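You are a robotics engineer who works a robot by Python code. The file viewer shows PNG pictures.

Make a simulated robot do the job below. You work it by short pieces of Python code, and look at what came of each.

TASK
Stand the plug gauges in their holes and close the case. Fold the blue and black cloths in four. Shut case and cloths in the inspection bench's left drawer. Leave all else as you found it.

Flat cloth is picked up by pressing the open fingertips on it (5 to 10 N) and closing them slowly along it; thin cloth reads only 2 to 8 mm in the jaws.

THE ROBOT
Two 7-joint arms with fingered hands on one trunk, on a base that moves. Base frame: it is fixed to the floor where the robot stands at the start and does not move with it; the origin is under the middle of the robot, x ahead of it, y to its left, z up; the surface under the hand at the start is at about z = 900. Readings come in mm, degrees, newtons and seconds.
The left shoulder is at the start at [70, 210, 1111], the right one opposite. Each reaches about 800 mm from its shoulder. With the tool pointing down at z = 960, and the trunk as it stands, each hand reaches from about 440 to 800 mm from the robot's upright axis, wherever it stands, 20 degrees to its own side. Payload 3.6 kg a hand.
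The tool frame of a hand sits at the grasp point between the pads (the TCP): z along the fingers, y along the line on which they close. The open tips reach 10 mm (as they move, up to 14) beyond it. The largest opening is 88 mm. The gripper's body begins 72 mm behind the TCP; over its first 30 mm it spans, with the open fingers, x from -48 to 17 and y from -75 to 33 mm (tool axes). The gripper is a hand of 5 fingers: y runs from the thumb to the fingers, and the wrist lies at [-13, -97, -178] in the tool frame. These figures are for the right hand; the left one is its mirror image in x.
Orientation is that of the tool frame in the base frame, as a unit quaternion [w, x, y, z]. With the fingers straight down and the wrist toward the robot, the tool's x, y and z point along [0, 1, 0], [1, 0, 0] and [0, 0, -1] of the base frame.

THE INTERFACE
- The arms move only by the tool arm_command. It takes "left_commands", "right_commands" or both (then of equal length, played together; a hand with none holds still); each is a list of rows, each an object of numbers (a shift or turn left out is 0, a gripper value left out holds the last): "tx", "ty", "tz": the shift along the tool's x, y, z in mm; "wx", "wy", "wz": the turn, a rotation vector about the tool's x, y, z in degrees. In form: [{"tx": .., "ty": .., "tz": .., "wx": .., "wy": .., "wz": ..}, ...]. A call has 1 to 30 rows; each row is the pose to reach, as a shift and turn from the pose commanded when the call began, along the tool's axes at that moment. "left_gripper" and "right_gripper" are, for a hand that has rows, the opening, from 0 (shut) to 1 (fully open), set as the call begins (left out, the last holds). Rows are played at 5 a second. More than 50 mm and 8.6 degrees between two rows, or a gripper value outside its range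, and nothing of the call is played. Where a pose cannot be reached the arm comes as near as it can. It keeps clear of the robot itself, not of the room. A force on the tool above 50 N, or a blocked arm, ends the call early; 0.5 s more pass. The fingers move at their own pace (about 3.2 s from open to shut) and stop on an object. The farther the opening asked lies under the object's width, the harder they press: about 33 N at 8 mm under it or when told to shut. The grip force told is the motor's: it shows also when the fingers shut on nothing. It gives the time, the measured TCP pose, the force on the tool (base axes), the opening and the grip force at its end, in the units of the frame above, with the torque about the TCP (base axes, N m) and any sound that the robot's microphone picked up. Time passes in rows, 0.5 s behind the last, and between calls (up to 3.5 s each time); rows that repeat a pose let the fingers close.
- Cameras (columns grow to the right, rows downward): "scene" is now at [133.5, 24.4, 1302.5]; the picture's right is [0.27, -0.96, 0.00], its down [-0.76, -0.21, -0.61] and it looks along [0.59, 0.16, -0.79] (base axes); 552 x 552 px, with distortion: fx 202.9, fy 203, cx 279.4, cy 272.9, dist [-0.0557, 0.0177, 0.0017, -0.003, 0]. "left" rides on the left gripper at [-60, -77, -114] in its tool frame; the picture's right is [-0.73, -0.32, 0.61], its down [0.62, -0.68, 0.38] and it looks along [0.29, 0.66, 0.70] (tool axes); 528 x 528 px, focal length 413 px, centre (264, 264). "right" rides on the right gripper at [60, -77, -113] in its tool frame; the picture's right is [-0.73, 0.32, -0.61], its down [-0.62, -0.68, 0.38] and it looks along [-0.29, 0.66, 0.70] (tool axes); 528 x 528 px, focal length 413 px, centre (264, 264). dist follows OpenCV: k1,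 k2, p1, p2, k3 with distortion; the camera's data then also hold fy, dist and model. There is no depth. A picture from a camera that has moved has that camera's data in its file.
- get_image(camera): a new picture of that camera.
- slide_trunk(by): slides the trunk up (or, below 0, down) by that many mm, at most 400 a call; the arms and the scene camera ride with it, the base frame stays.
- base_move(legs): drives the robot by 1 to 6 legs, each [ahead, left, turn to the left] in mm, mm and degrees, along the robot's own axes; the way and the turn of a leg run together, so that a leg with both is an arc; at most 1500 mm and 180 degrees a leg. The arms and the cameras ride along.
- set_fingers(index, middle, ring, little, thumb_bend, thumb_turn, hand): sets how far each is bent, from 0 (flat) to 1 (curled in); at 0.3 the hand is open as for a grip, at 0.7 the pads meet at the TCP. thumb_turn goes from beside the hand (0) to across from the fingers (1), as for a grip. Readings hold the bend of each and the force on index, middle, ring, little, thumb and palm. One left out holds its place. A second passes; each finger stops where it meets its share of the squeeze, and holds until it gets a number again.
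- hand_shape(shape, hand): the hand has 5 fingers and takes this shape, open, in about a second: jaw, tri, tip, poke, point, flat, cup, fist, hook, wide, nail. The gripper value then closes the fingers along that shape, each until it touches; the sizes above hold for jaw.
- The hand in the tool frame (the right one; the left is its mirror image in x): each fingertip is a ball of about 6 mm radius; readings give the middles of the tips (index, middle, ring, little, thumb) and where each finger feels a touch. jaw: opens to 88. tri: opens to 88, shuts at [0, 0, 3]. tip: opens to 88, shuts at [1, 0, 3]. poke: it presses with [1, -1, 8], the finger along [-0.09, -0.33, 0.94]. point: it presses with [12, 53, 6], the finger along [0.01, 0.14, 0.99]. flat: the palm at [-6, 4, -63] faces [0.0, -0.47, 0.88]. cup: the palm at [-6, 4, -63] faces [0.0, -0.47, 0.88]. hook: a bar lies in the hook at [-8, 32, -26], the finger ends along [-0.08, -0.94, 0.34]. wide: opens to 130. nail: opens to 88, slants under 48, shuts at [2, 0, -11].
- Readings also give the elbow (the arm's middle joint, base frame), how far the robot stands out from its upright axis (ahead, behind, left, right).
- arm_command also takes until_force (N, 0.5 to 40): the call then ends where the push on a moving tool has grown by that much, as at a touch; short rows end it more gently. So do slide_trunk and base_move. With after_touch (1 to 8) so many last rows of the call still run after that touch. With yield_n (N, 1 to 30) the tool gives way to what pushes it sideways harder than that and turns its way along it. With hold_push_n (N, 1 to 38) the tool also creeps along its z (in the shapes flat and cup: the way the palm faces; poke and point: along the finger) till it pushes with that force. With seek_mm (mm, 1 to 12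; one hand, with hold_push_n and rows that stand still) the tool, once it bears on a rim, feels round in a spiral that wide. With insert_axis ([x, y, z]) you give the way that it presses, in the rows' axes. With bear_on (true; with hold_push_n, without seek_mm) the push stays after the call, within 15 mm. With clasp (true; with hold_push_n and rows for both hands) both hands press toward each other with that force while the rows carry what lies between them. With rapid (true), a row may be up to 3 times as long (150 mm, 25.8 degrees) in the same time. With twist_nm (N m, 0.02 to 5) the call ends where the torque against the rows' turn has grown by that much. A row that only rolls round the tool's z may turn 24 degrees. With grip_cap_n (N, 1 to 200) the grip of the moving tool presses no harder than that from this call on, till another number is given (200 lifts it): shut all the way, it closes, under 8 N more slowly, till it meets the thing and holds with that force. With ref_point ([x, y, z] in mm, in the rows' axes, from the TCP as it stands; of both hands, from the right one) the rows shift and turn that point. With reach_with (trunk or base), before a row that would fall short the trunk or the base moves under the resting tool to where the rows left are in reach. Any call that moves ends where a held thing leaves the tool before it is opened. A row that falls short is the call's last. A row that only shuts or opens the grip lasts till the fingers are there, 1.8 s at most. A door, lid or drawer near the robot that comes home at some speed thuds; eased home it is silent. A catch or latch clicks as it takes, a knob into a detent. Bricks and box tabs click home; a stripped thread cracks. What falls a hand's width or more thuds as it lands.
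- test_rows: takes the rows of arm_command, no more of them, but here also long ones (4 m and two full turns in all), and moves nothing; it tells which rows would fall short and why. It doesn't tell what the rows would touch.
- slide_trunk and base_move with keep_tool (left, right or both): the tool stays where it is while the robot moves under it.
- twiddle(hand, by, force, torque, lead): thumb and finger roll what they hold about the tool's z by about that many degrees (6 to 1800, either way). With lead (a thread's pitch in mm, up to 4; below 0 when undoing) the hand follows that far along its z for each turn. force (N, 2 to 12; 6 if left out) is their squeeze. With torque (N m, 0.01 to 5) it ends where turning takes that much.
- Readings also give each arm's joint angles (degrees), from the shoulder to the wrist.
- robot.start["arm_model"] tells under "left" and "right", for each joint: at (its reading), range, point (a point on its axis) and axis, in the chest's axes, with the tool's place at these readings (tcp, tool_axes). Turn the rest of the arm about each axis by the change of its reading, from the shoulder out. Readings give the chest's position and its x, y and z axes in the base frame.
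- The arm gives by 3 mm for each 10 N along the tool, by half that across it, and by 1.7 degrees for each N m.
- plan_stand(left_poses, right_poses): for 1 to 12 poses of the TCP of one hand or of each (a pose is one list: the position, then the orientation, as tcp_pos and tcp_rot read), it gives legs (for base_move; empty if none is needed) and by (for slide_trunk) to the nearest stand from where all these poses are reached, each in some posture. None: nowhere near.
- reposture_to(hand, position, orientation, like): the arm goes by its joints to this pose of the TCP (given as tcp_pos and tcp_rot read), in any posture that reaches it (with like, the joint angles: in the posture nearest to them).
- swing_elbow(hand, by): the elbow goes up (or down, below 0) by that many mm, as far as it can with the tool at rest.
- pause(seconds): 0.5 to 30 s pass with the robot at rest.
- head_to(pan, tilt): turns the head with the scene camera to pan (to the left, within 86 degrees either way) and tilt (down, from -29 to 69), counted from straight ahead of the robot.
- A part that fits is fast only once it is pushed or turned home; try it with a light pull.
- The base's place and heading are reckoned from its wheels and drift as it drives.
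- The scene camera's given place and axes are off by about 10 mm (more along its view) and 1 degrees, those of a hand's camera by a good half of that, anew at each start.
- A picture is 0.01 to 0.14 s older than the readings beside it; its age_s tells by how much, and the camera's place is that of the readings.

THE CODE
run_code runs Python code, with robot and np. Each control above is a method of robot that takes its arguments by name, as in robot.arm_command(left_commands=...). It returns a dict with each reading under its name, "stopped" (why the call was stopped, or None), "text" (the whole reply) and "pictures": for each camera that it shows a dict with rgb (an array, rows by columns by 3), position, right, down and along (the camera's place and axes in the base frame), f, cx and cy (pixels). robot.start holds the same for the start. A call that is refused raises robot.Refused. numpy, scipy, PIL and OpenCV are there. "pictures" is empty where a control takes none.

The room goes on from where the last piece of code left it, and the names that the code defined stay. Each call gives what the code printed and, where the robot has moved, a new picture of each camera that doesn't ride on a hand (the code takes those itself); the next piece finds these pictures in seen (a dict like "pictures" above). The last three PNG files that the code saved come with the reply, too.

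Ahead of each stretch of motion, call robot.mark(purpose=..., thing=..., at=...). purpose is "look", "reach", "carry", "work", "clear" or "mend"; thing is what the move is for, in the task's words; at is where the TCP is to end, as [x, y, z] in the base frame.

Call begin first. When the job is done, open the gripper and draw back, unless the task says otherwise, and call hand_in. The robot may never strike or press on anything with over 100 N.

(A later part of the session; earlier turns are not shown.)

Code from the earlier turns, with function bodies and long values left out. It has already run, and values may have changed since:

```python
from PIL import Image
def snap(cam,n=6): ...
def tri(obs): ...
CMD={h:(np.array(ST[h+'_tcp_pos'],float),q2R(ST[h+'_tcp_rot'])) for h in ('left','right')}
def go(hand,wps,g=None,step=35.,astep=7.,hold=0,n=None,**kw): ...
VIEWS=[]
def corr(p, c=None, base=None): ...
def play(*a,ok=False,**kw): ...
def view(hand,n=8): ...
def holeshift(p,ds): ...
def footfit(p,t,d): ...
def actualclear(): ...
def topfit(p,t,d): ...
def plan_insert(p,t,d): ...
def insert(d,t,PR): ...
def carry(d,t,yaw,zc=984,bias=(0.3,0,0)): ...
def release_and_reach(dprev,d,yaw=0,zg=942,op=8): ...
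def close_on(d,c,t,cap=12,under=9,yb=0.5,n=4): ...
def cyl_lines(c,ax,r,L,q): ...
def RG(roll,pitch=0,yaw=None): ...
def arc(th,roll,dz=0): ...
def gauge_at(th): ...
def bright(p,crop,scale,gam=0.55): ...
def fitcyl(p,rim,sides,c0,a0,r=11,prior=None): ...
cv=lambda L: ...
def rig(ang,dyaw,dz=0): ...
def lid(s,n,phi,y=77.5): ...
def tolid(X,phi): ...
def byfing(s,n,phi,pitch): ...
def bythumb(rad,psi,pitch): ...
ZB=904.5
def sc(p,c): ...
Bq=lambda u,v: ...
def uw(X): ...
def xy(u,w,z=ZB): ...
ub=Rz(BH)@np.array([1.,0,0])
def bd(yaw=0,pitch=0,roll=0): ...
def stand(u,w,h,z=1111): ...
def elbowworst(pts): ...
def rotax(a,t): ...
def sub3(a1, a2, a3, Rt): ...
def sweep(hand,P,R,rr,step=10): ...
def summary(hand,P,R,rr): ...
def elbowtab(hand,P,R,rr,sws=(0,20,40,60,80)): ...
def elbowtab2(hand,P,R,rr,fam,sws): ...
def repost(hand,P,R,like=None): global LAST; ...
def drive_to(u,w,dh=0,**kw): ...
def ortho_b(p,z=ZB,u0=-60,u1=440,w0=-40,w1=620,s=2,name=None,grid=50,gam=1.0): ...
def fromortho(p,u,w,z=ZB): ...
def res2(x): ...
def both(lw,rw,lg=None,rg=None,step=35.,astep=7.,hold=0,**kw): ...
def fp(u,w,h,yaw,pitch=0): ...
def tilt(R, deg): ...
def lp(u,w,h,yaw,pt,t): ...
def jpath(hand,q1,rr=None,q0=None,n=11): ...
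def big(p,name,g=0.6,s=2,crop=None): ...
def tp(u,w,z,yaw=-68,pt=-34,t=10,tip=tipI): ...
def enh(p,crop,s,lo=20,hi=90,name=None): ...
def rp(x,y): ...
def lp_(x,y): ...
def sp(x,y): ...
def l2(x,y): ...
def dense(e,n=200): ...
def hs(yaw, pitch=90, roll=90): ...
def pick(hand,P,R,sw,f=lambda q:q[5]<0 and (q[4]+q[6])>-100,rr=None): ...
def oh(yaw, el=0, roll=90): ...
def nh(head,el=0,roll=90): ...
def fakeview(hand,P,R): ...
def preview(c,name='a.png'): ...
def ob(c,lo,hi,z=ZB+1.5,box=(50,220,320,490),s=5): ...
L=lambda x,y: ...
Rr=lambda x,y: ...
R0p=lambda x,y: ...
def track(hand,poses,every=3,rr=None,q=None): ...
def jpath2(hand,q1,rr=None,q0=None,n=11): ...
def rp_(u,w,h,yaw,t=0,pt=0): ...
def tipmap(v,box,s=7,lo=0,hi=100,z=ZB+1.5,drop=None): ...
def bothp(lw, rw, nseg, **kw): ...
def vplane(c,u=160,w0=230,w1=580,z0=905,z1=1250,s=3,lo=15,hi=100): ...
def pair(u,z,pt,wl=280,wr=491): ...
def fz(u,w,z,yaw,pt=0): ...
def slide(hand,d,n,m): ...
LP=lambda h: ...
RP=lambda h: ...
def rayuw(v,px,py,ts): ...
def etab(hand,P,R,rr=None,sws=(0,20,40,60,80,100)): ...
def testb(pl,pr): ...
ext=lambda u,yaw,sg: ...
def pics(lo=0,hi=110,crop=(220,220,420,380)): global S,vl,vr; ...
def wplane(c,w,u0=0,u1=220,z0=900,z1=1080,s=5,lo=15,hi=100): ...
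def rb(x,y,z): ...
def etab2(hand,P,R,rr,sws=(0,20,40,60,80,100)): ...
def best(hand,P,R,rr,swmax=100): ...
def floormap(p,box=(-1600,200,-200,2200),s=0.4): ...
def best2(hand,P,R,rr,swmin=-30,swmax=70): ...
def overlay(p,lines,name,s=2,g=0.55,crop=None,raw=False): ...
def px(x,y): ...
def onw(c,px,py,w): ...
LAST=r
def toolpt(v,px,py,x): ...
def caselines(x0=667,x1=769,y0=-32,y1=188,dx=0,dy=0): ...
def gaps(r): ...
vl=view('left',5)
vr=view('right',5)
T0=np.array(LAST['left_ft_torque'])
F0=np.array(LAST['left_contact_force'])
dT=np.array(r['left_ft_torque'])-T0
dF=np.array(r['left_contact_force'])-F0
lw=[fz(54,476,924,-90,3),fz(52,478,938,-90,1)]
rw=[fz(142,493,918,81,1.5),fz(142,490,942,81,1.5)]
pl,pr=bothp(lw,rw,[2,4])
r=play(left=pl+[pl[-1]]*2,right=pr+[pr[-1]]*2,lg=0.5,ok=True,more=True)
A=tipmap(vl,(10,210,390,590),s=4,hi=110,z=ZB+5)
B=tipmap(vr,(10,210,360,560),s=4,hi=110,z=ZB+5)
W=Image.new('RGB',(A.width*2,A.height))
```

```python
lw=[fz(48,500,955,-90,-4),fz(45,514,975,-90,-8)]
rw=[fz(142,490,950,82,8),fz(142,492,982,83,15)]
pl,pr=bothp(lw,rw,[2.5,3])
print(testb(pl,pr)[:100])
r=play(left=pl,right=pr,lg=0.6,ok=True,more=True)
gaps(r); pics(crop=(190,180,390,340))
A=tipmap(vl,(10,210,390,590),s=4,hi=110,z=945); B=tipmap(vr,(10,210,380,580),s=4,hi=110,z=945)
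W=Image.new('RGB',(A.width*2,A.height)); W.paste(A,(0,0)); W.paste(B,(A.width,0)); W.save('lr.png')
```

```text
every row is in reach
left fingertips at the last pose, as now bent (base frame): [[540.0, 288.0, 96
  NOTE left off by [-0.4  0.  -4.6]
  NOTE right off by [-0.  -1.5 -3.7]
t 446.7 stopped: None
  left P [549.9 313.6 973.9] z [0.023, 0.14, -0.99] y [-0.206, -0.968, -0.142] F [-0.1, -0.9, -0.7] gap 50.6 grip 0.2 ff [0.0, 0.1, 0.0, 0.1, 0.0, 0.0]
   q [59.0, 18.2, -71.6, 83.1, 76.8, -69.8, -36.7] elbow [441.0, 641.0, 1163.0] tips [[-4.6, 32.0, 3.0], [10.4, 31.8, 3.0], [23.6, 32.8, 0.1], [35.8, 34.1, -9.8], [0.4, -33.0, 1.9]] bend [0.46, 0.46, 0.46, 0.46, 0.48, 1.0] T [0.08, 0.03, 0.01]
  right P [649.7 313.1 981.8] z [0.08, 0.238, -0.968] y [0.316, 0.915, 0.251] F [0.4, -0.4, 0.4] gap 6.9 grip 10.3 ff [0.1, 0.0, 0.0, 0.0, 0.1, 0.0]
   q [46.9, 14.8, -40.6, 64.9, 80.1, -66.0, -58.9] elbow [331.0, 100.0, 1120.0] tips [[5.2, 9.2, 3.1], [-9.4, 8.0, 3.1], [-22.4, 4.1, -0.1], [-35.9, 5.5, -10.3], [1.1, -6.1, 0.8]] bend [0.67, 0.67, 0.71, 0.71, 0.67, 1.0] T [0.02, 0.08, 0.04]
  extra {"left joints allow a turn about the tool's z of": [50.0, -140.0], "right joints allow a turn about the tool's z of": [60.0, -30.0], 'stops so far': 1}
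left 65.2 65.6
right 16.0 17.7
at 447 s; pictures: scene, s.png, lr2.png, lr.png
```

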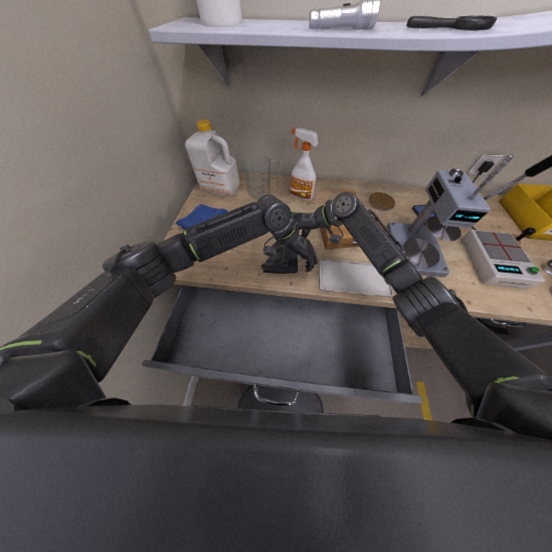

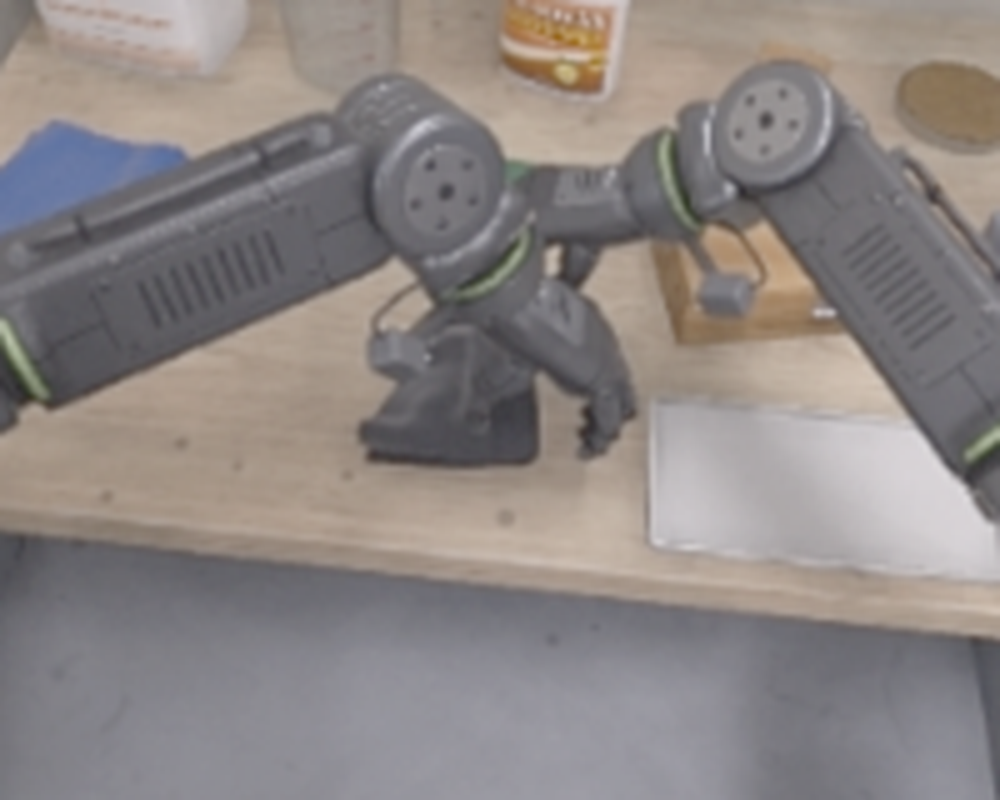

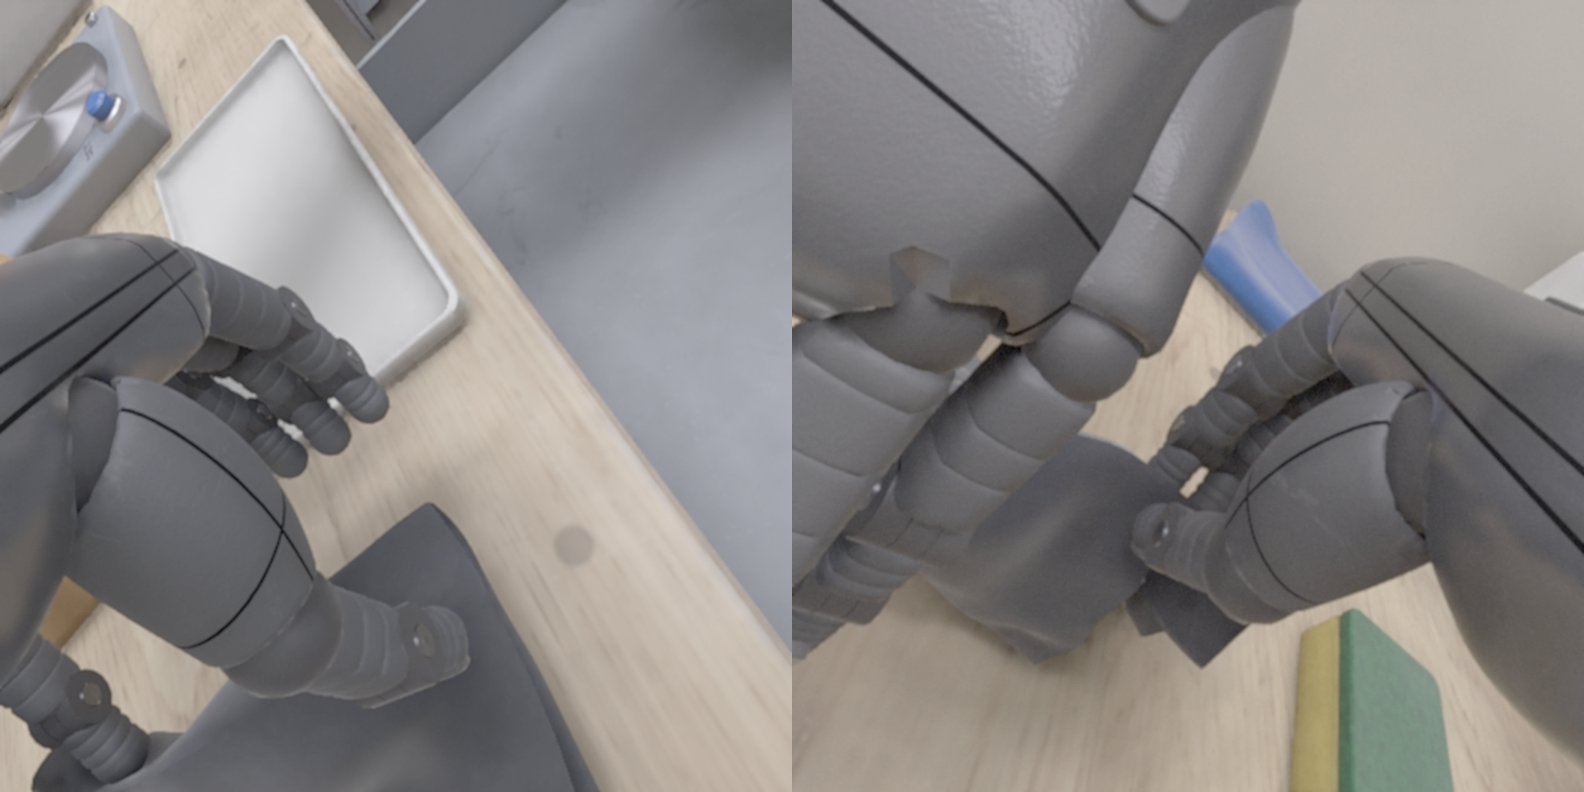

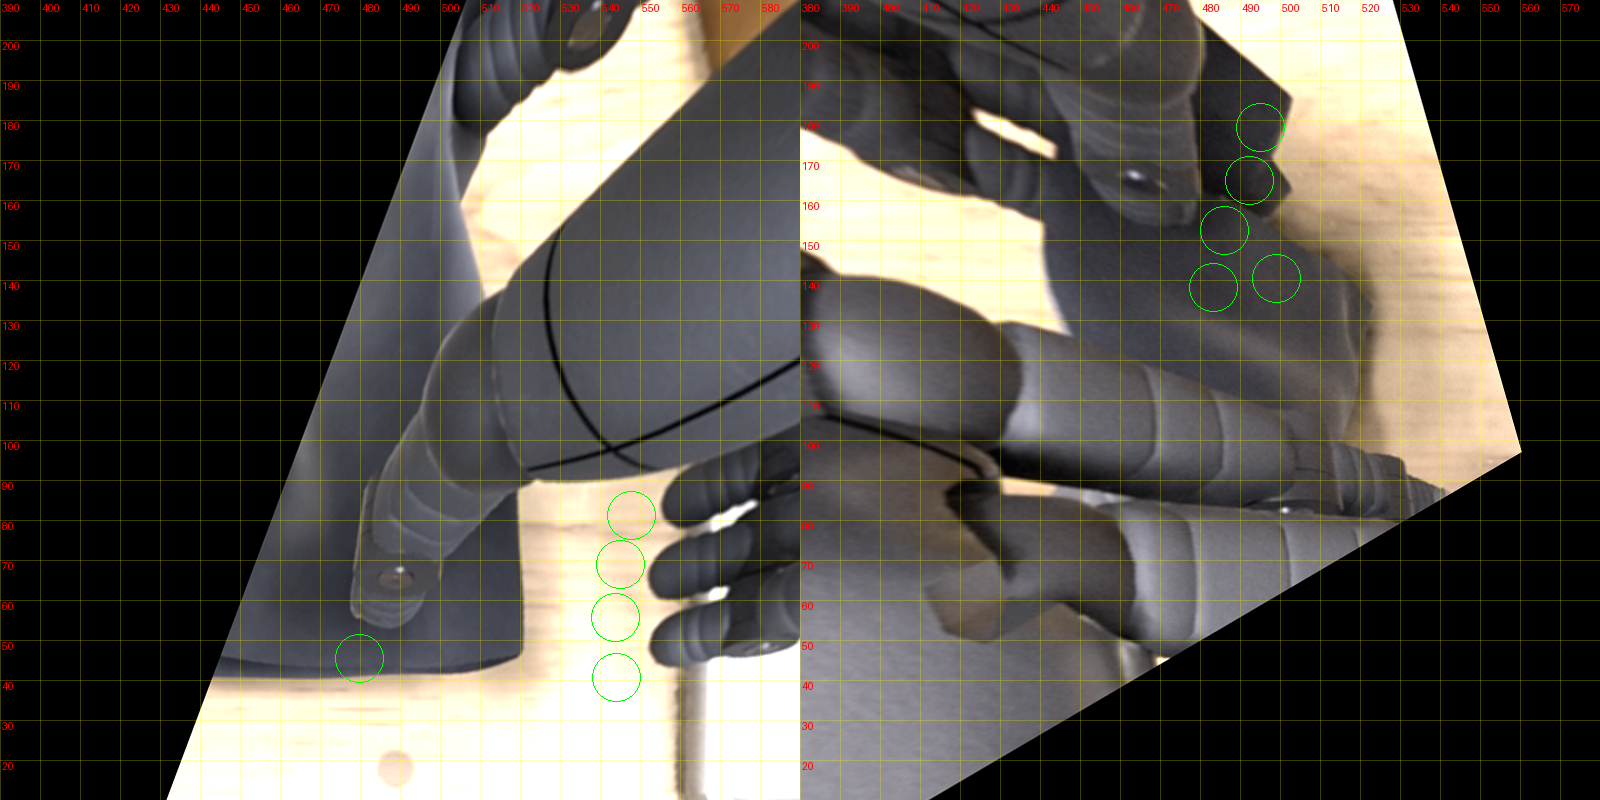

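```python
vl=view('left',6); vr=view('right',6); S=snap('scene',12)
enh(S,(250,225,330,285),14,5,120,'s.png'); enh(vr,(60,260,330,470),5,15,100,'r.png'); enh(vl,(20,300,420,528),3.5,5,100,'l.png')
X,e=tri([(corr(vl),288,335),(corr(S),297.2,272.2)]); print(uw(X),e)
print(rayuw(vl,288,335,[170,180,190,200,210]))
print(rayuw(vr,(1035-792)/1.5,663/1.5,[150,165,180,195,210]))
print(rayuw(vr,(1203-792)/1.5,667/1.5,[140,150,165,180]))
print(rayuw(vr,(1143-792)/1.5,635/1.5,[140,150,165,180]))
```

```text
[ 41.2 515.3 952.6] [1.5482633585621046, 1.5482633585621168]
[array([ 43., 517., 951.]), array([ 47., 521., 943.]), array([ 50., 525., 934.]), array([ 54., 528., 926.]), array([ 57., 532., 917.])]
[array([128., 529., 956.]), array([134., 522., 944.]), array([140., 516., 932.]), array([145., 509., 920.]), array([151., 502., 907.])]
[array([152., 530., 984.]), array([158., 525., 978.]), array([167., 518., 968.]), array([175., 511., 958.])]
[array([140., 525., 978.]), array([145., 520., 971.]), array([153., 513., 960.]), array([160., 505., 950.])]
at 447 s; pictures: s.png, r.png, l.png
```

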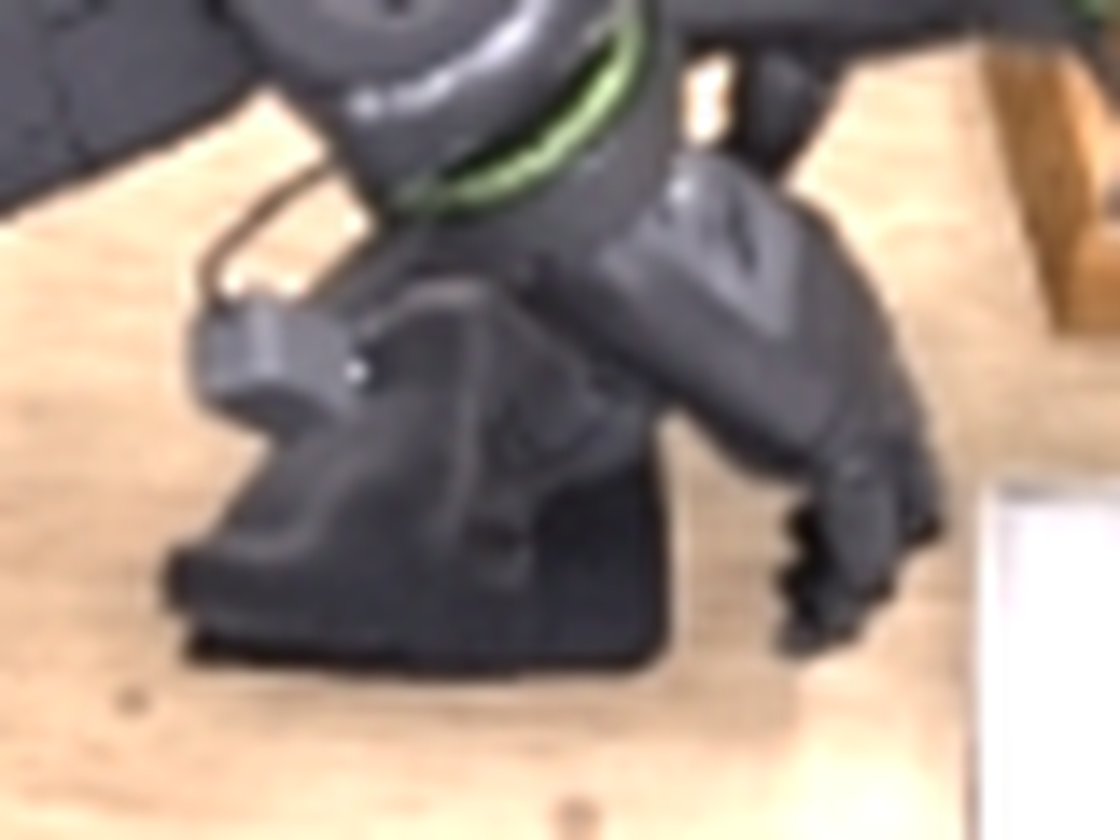

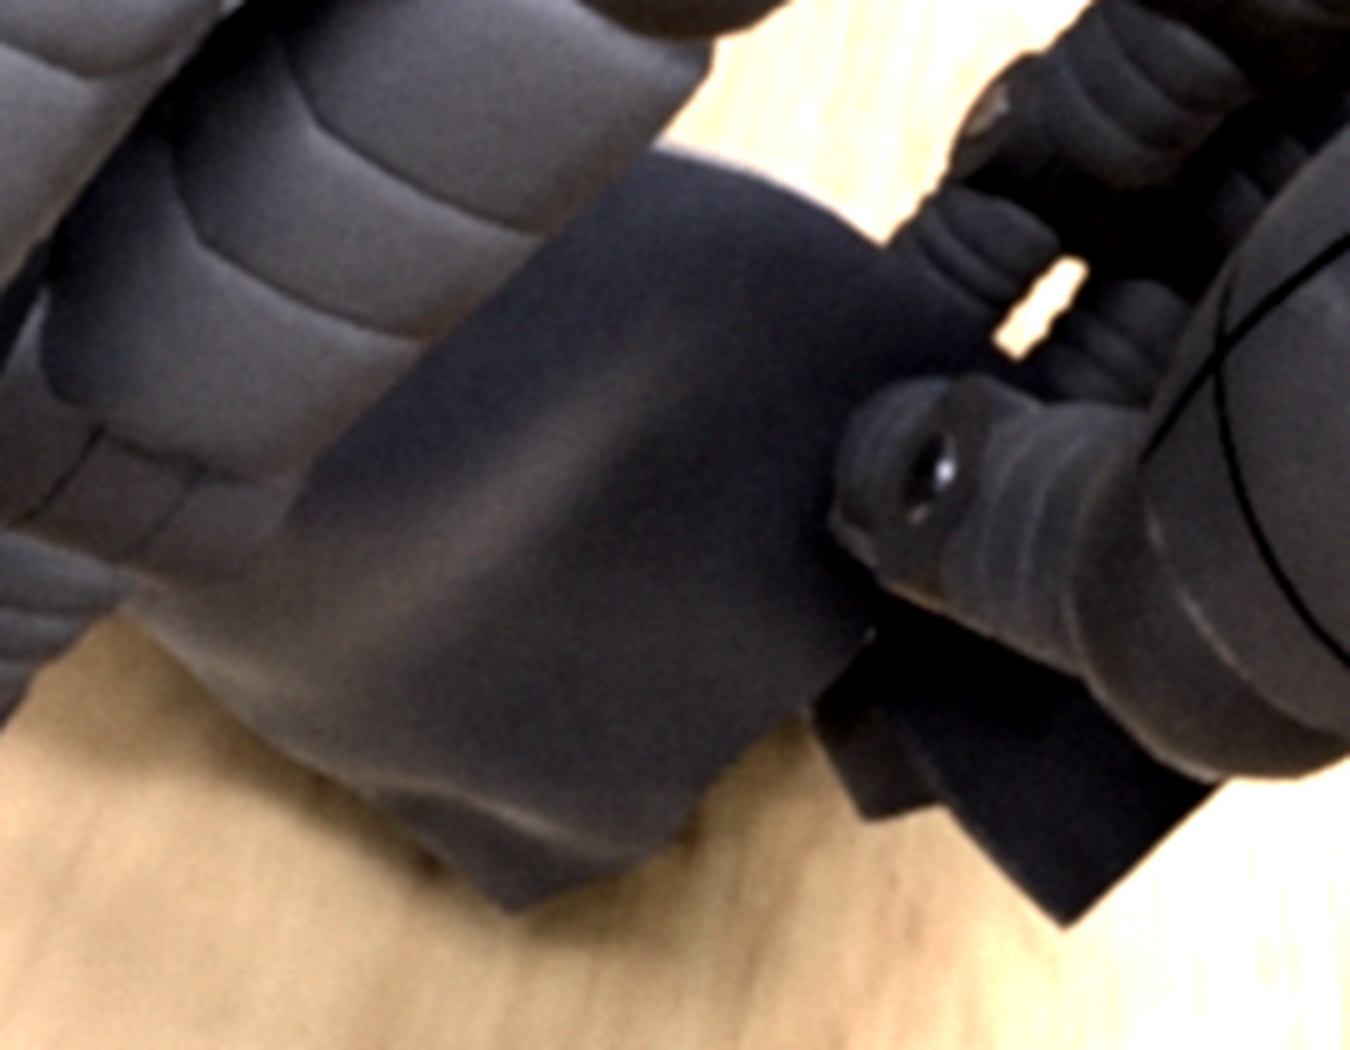

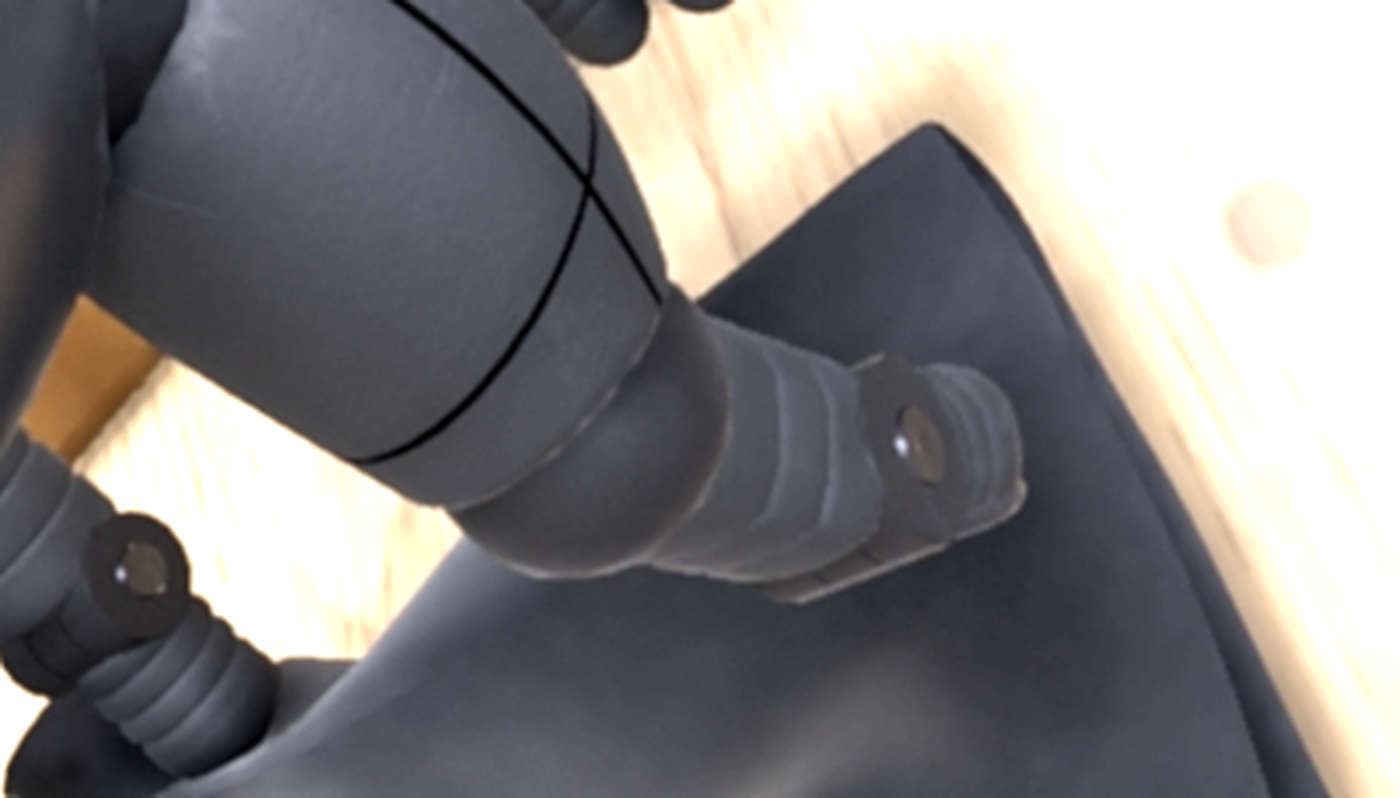

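```python
robot.mark(purpose='reach',thing='black cloth',at=xy(57,497,941).tolist())
r=go('left',[fz(55,506,951,-90,-14),fz(57,498,941,-90,-15)],n=5,ok=True,more=True)
vl=view('left',4); big(vl,'l0.png',0.5,2)
X,e=tri([(corr(vl),288,335),(corr(VIEWS[-3]),288,335)]); S=snap('scene',8); enh(S,(250,225,330,285),12,5,120,'s.png')
```

```text
NOTE left off by [-0.3 -0.8 -4.4]
t 448.3 stopped: None
  left P [565.1 325.9 940.1] z [0.049, 0.254, -0.966] y [-0.208, -0.943, -0.259] F [-1.6, -1.6, -0.4] gap 50.6 grip 0.1 ff [0.0, 0.0, 0.0, 0.1, 0.0, 0.0]
   q [61.7, 15.7, -78.6, 75.6, 76.6, -68.7, -38.7] elbow [446.0, 626.0, 1171.0] tips [[-4.6, 32.0, 3.0], [10.4, 31.8, 3.0], [23.6, 32.8, 0.1], [35.8, 34.1, -9.8], [0.4, -33.0, 1.9]] bend [0.46, 0.46, 0.46, 0.46, 0.48, 1.0] T [0.2, -0.22, 0.03]
  extra {"left joints allow a turn about the tool's z of": [40.0, -140.0], 'stops so far': 1}
at 448 s; pictures: scene, l0.png, s.png
```

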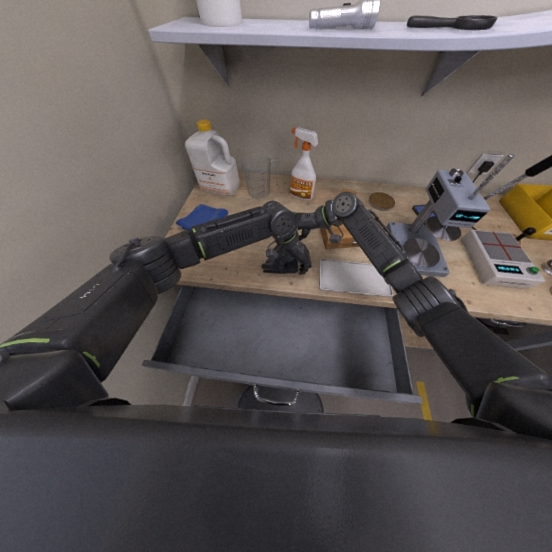

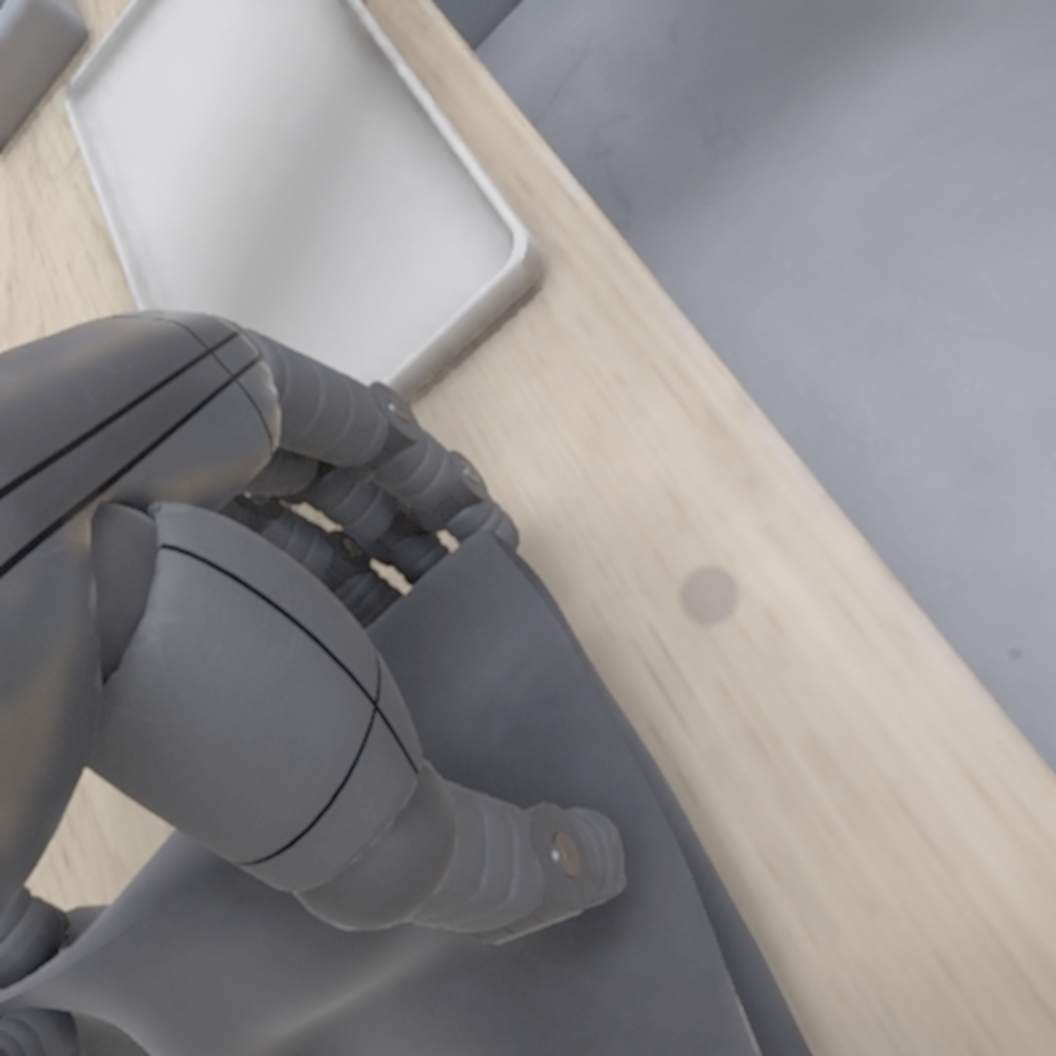

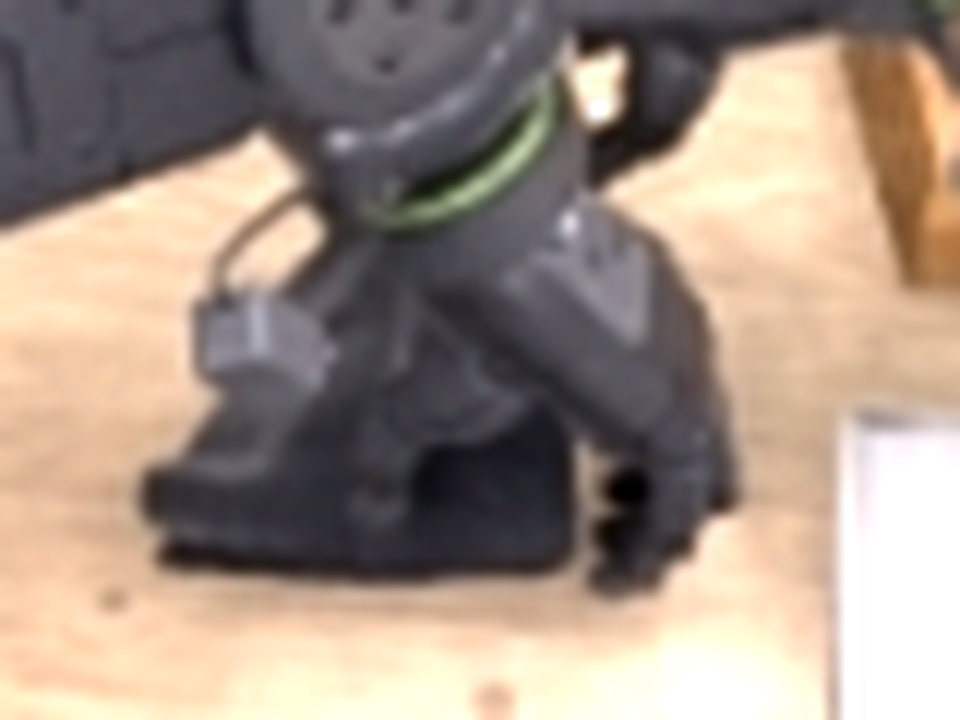

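```python
vprev=[v for v in VIEWS if v['hand']=='left'][-2]
X,e=tri([(corr(vl),245,265.5),(corr(vprev),288,335)]); print(uw(X),e)
X,e=tri([(corr(vl),245,265.5),(corr(vprev),288,335),(corr(S),297.2,272.2)]); print(uw(X),e)
for t in LAST['left_fingertips']: print(uw(vl['P']+vl['R']@np.array(t)))
```

```text
[ 41.8 515.2 955.1] [0.16787954149353224, 0.16787954149339449]
[ 41.6 515.5 953. ] [1.3059413260597137, 0.9368310908859128, 2.242289706295833]
[ 52.9 527.8 929. ]
[ 67.9 527.6 928.9]
[ 81.1 529.4 931.4]
[ 93.4 533.2 940.6]
[ 58.  465.4 947. ]
at 448 s; pictures: none, as the robot has not moved
```

```python
r=play(left=[CMD['left']]*11,lg=0,grip_cap_n=10,ok=True,more=True)
gaps(r); pics(crop=(190,180,390,340))
```

```text
NOTE left off by [-0.1 -1.  -4.5]
t 453.2 stopped: None
  left P [565.3 325.7 940. ] z [0.051, 0.254, -0.966] y [-0.208, -0.943, -0.259] F [-1.2, -1.7, -0.1] gap 0.0 grip 10.2 ff [0.0, 0.0, 0.0, 0.0, 0.0, 0.0]
   q [61.7, 15.7, -78.6, 75.5, 76.6, -68.6, -38.7] elbow [446.0, 626.0, 1171.0] tips [[-5.7, 3.2, 4.6], [9.6, 0.1, 3.5], [22.4, -1.6, 0.6], [36.1, 0.1, -10.8], [0.2, -10.3, 3.9]] bend [0.69, 0.71, 0.72, 0.72, 0.7, 1.0] T [0.2, -0.2, 0.02]
  extra {'left_mean force': [-1.48, -1.76, -0.31], 'right_mean force': [0.09, -0.36, 0.22], "left joints allow a turn about the tool's z of": [40.0, -140.0], 'stops so far': 1}
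left 14.7 14.0
right 16.0 17.7
at 453 s; pictures: scene, s.png, lr2.png
```

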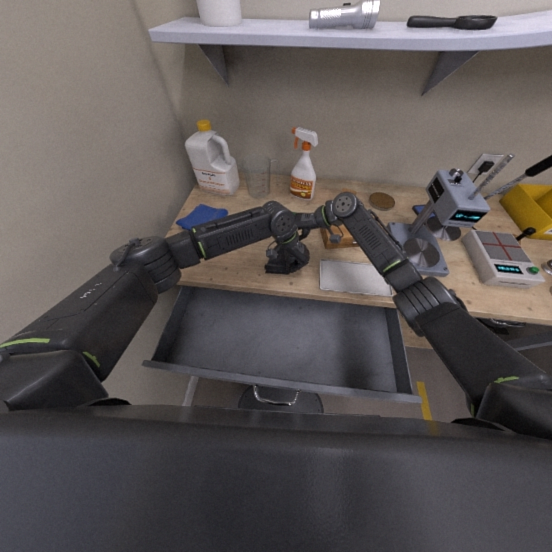

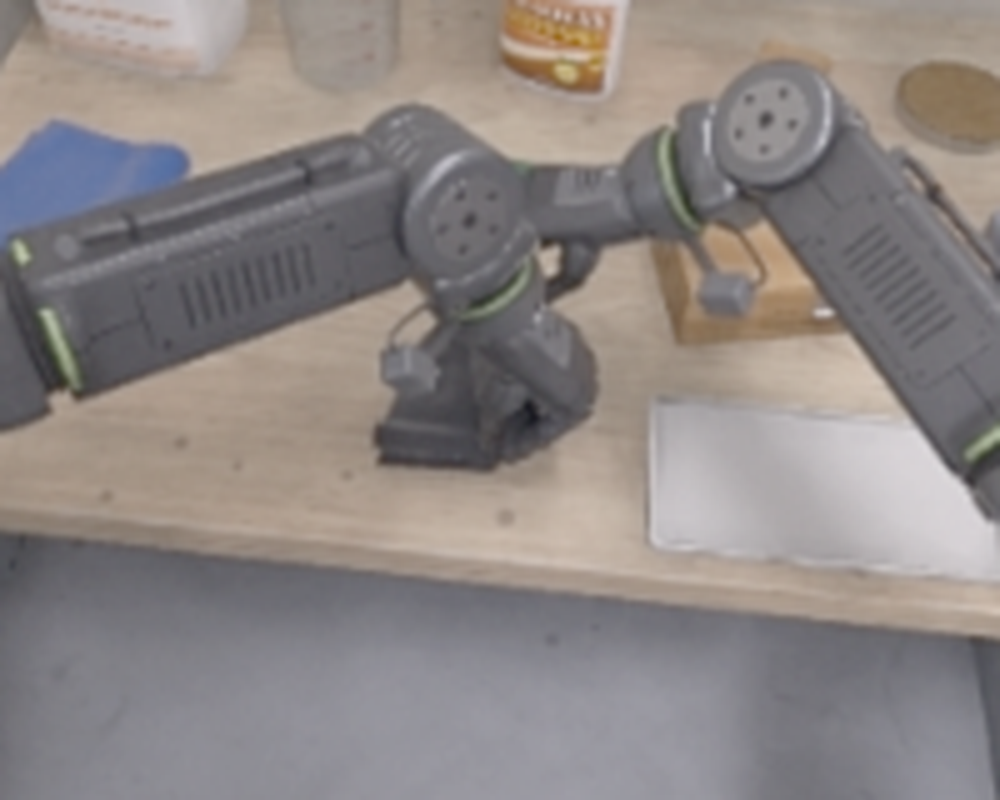

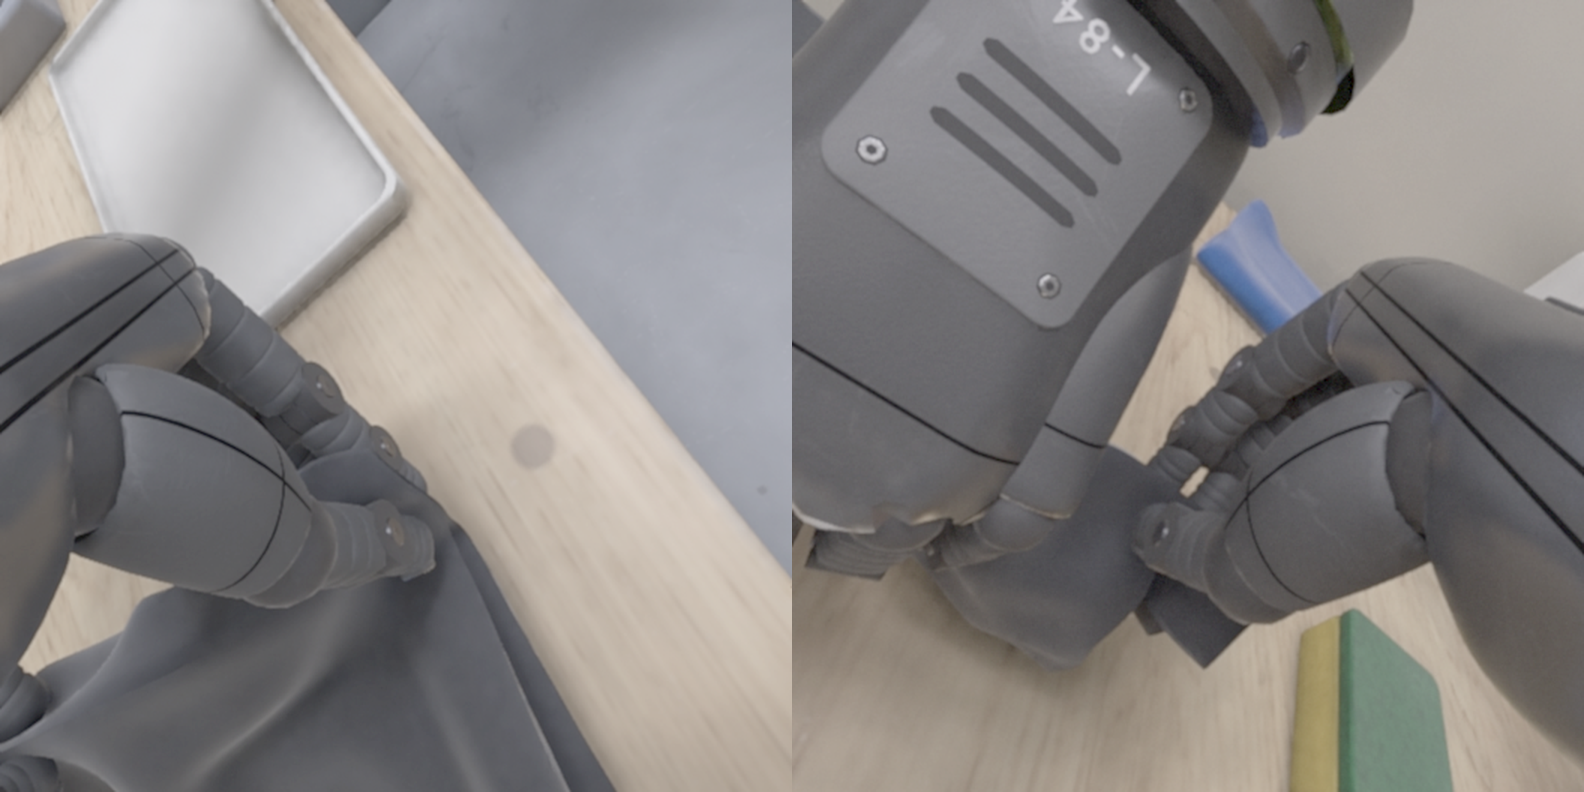

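```python
robot.mark(purpose='carry',thing='black cloth',at=xy(-168,712,768).tolist())
lw=[fz(55,496,985,-88,-9),fz(45,497,1030,-86,-4),fz(0,508,1045,-84,-3)]
rw=[fz(142,493,992,83,12),fz(133,496,1020,84,7),fz(88,508,1032,85,6)]
pl,pr=bothp(lw,rw,[2.5,2.5,2])
print(testb(pl,pr)[:100])
r=play(left=pl,right=pr,ok=True,more=True)
gaps(r); pics(crop=(190,170,390,330))
A=wplane(corr(vl),497,u0=-60,u1=160,s=3.5,lo=10,hi=110); B=wplane(corr(vr),520,u0=-60,u1=160,s=3.5,lo=20,hi=110)
W=Image.new('RGB',(A.width*2,A.height)); W.paste(A,(0,0)); W.paste(B,(A.width,0)); W.save('lr.png')
```

```text
every row is in reach
left fingertips at the last pose, as now bent (base frame): [[502.0, 326.0, 10
  NOTE left off by [ 0.6 -0.4 -4.4]
  NOTE right off by [ 0.3 -0.5 -3.2]
t 455.5 stopped: None
  left P [ 508.1  328.6 1044.1] z [0.001, 0.056, -0.998] y [-0.11, -0.992, -0.056] F [1.0, -1.5, -1.2] gap 0.0 grip 10.1 ff [0.1, 0.0, 0.1, 0.1, 0.1, 0.0]
   q [62.0, 27.8, -70.4, 103.8, 78.0, -68.7, -19.1] elbow [442.0, 690.0, 1185.0] tips [[-5.2, 2.0, 4.3], [10.0, 0.3, 4.0], [22.4, -1.6, 0.6], [36.9, 0.7, -9.4], [0.5, -9.5, 4.1]] bend [0.69, 0.71, 0.72, 0.72, 0.7, 1.0] T [0.11, 0.07, -0.03]
  right P [ 593.9  309.9 1032.3] z [0.024, 0.093, -0.995] y [0.292, 0.952, 0.096] F [-0.5, 0.1, 1.2] gap 6.9 grip 10.3 ff [0.0, 0.0, 0.1, 0.1, 0.1, 0.1]
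   q [52.2, 26.2, -52.5, 87.2, 79.9, -69.3, -37.9] elbow [324.0, 46.0, 1149.0] tips [[5.2, 9.2, 3.1], [-9.3, 7.8, 2.9], [-22.4, 4.1, -0.1], [-35.9, 5.5, -10.3], [2.2, -5.5, 1.2]] bend [0.67, 0.68, 0.71, 0.71, 0.67, 1.0] T [0.11, 0.12, 0.06]
  extra {"left joints allow a turn about the tool's z of": [80.0, -150.0], "right joints allow a turn about the tool's z of": [70.0, -50.0], 'stops so far': 1}
left 12.8 13.6
right 15.1 17.7
at 456 s; pictures: scene, s.png, lr2.png, lr.png
```

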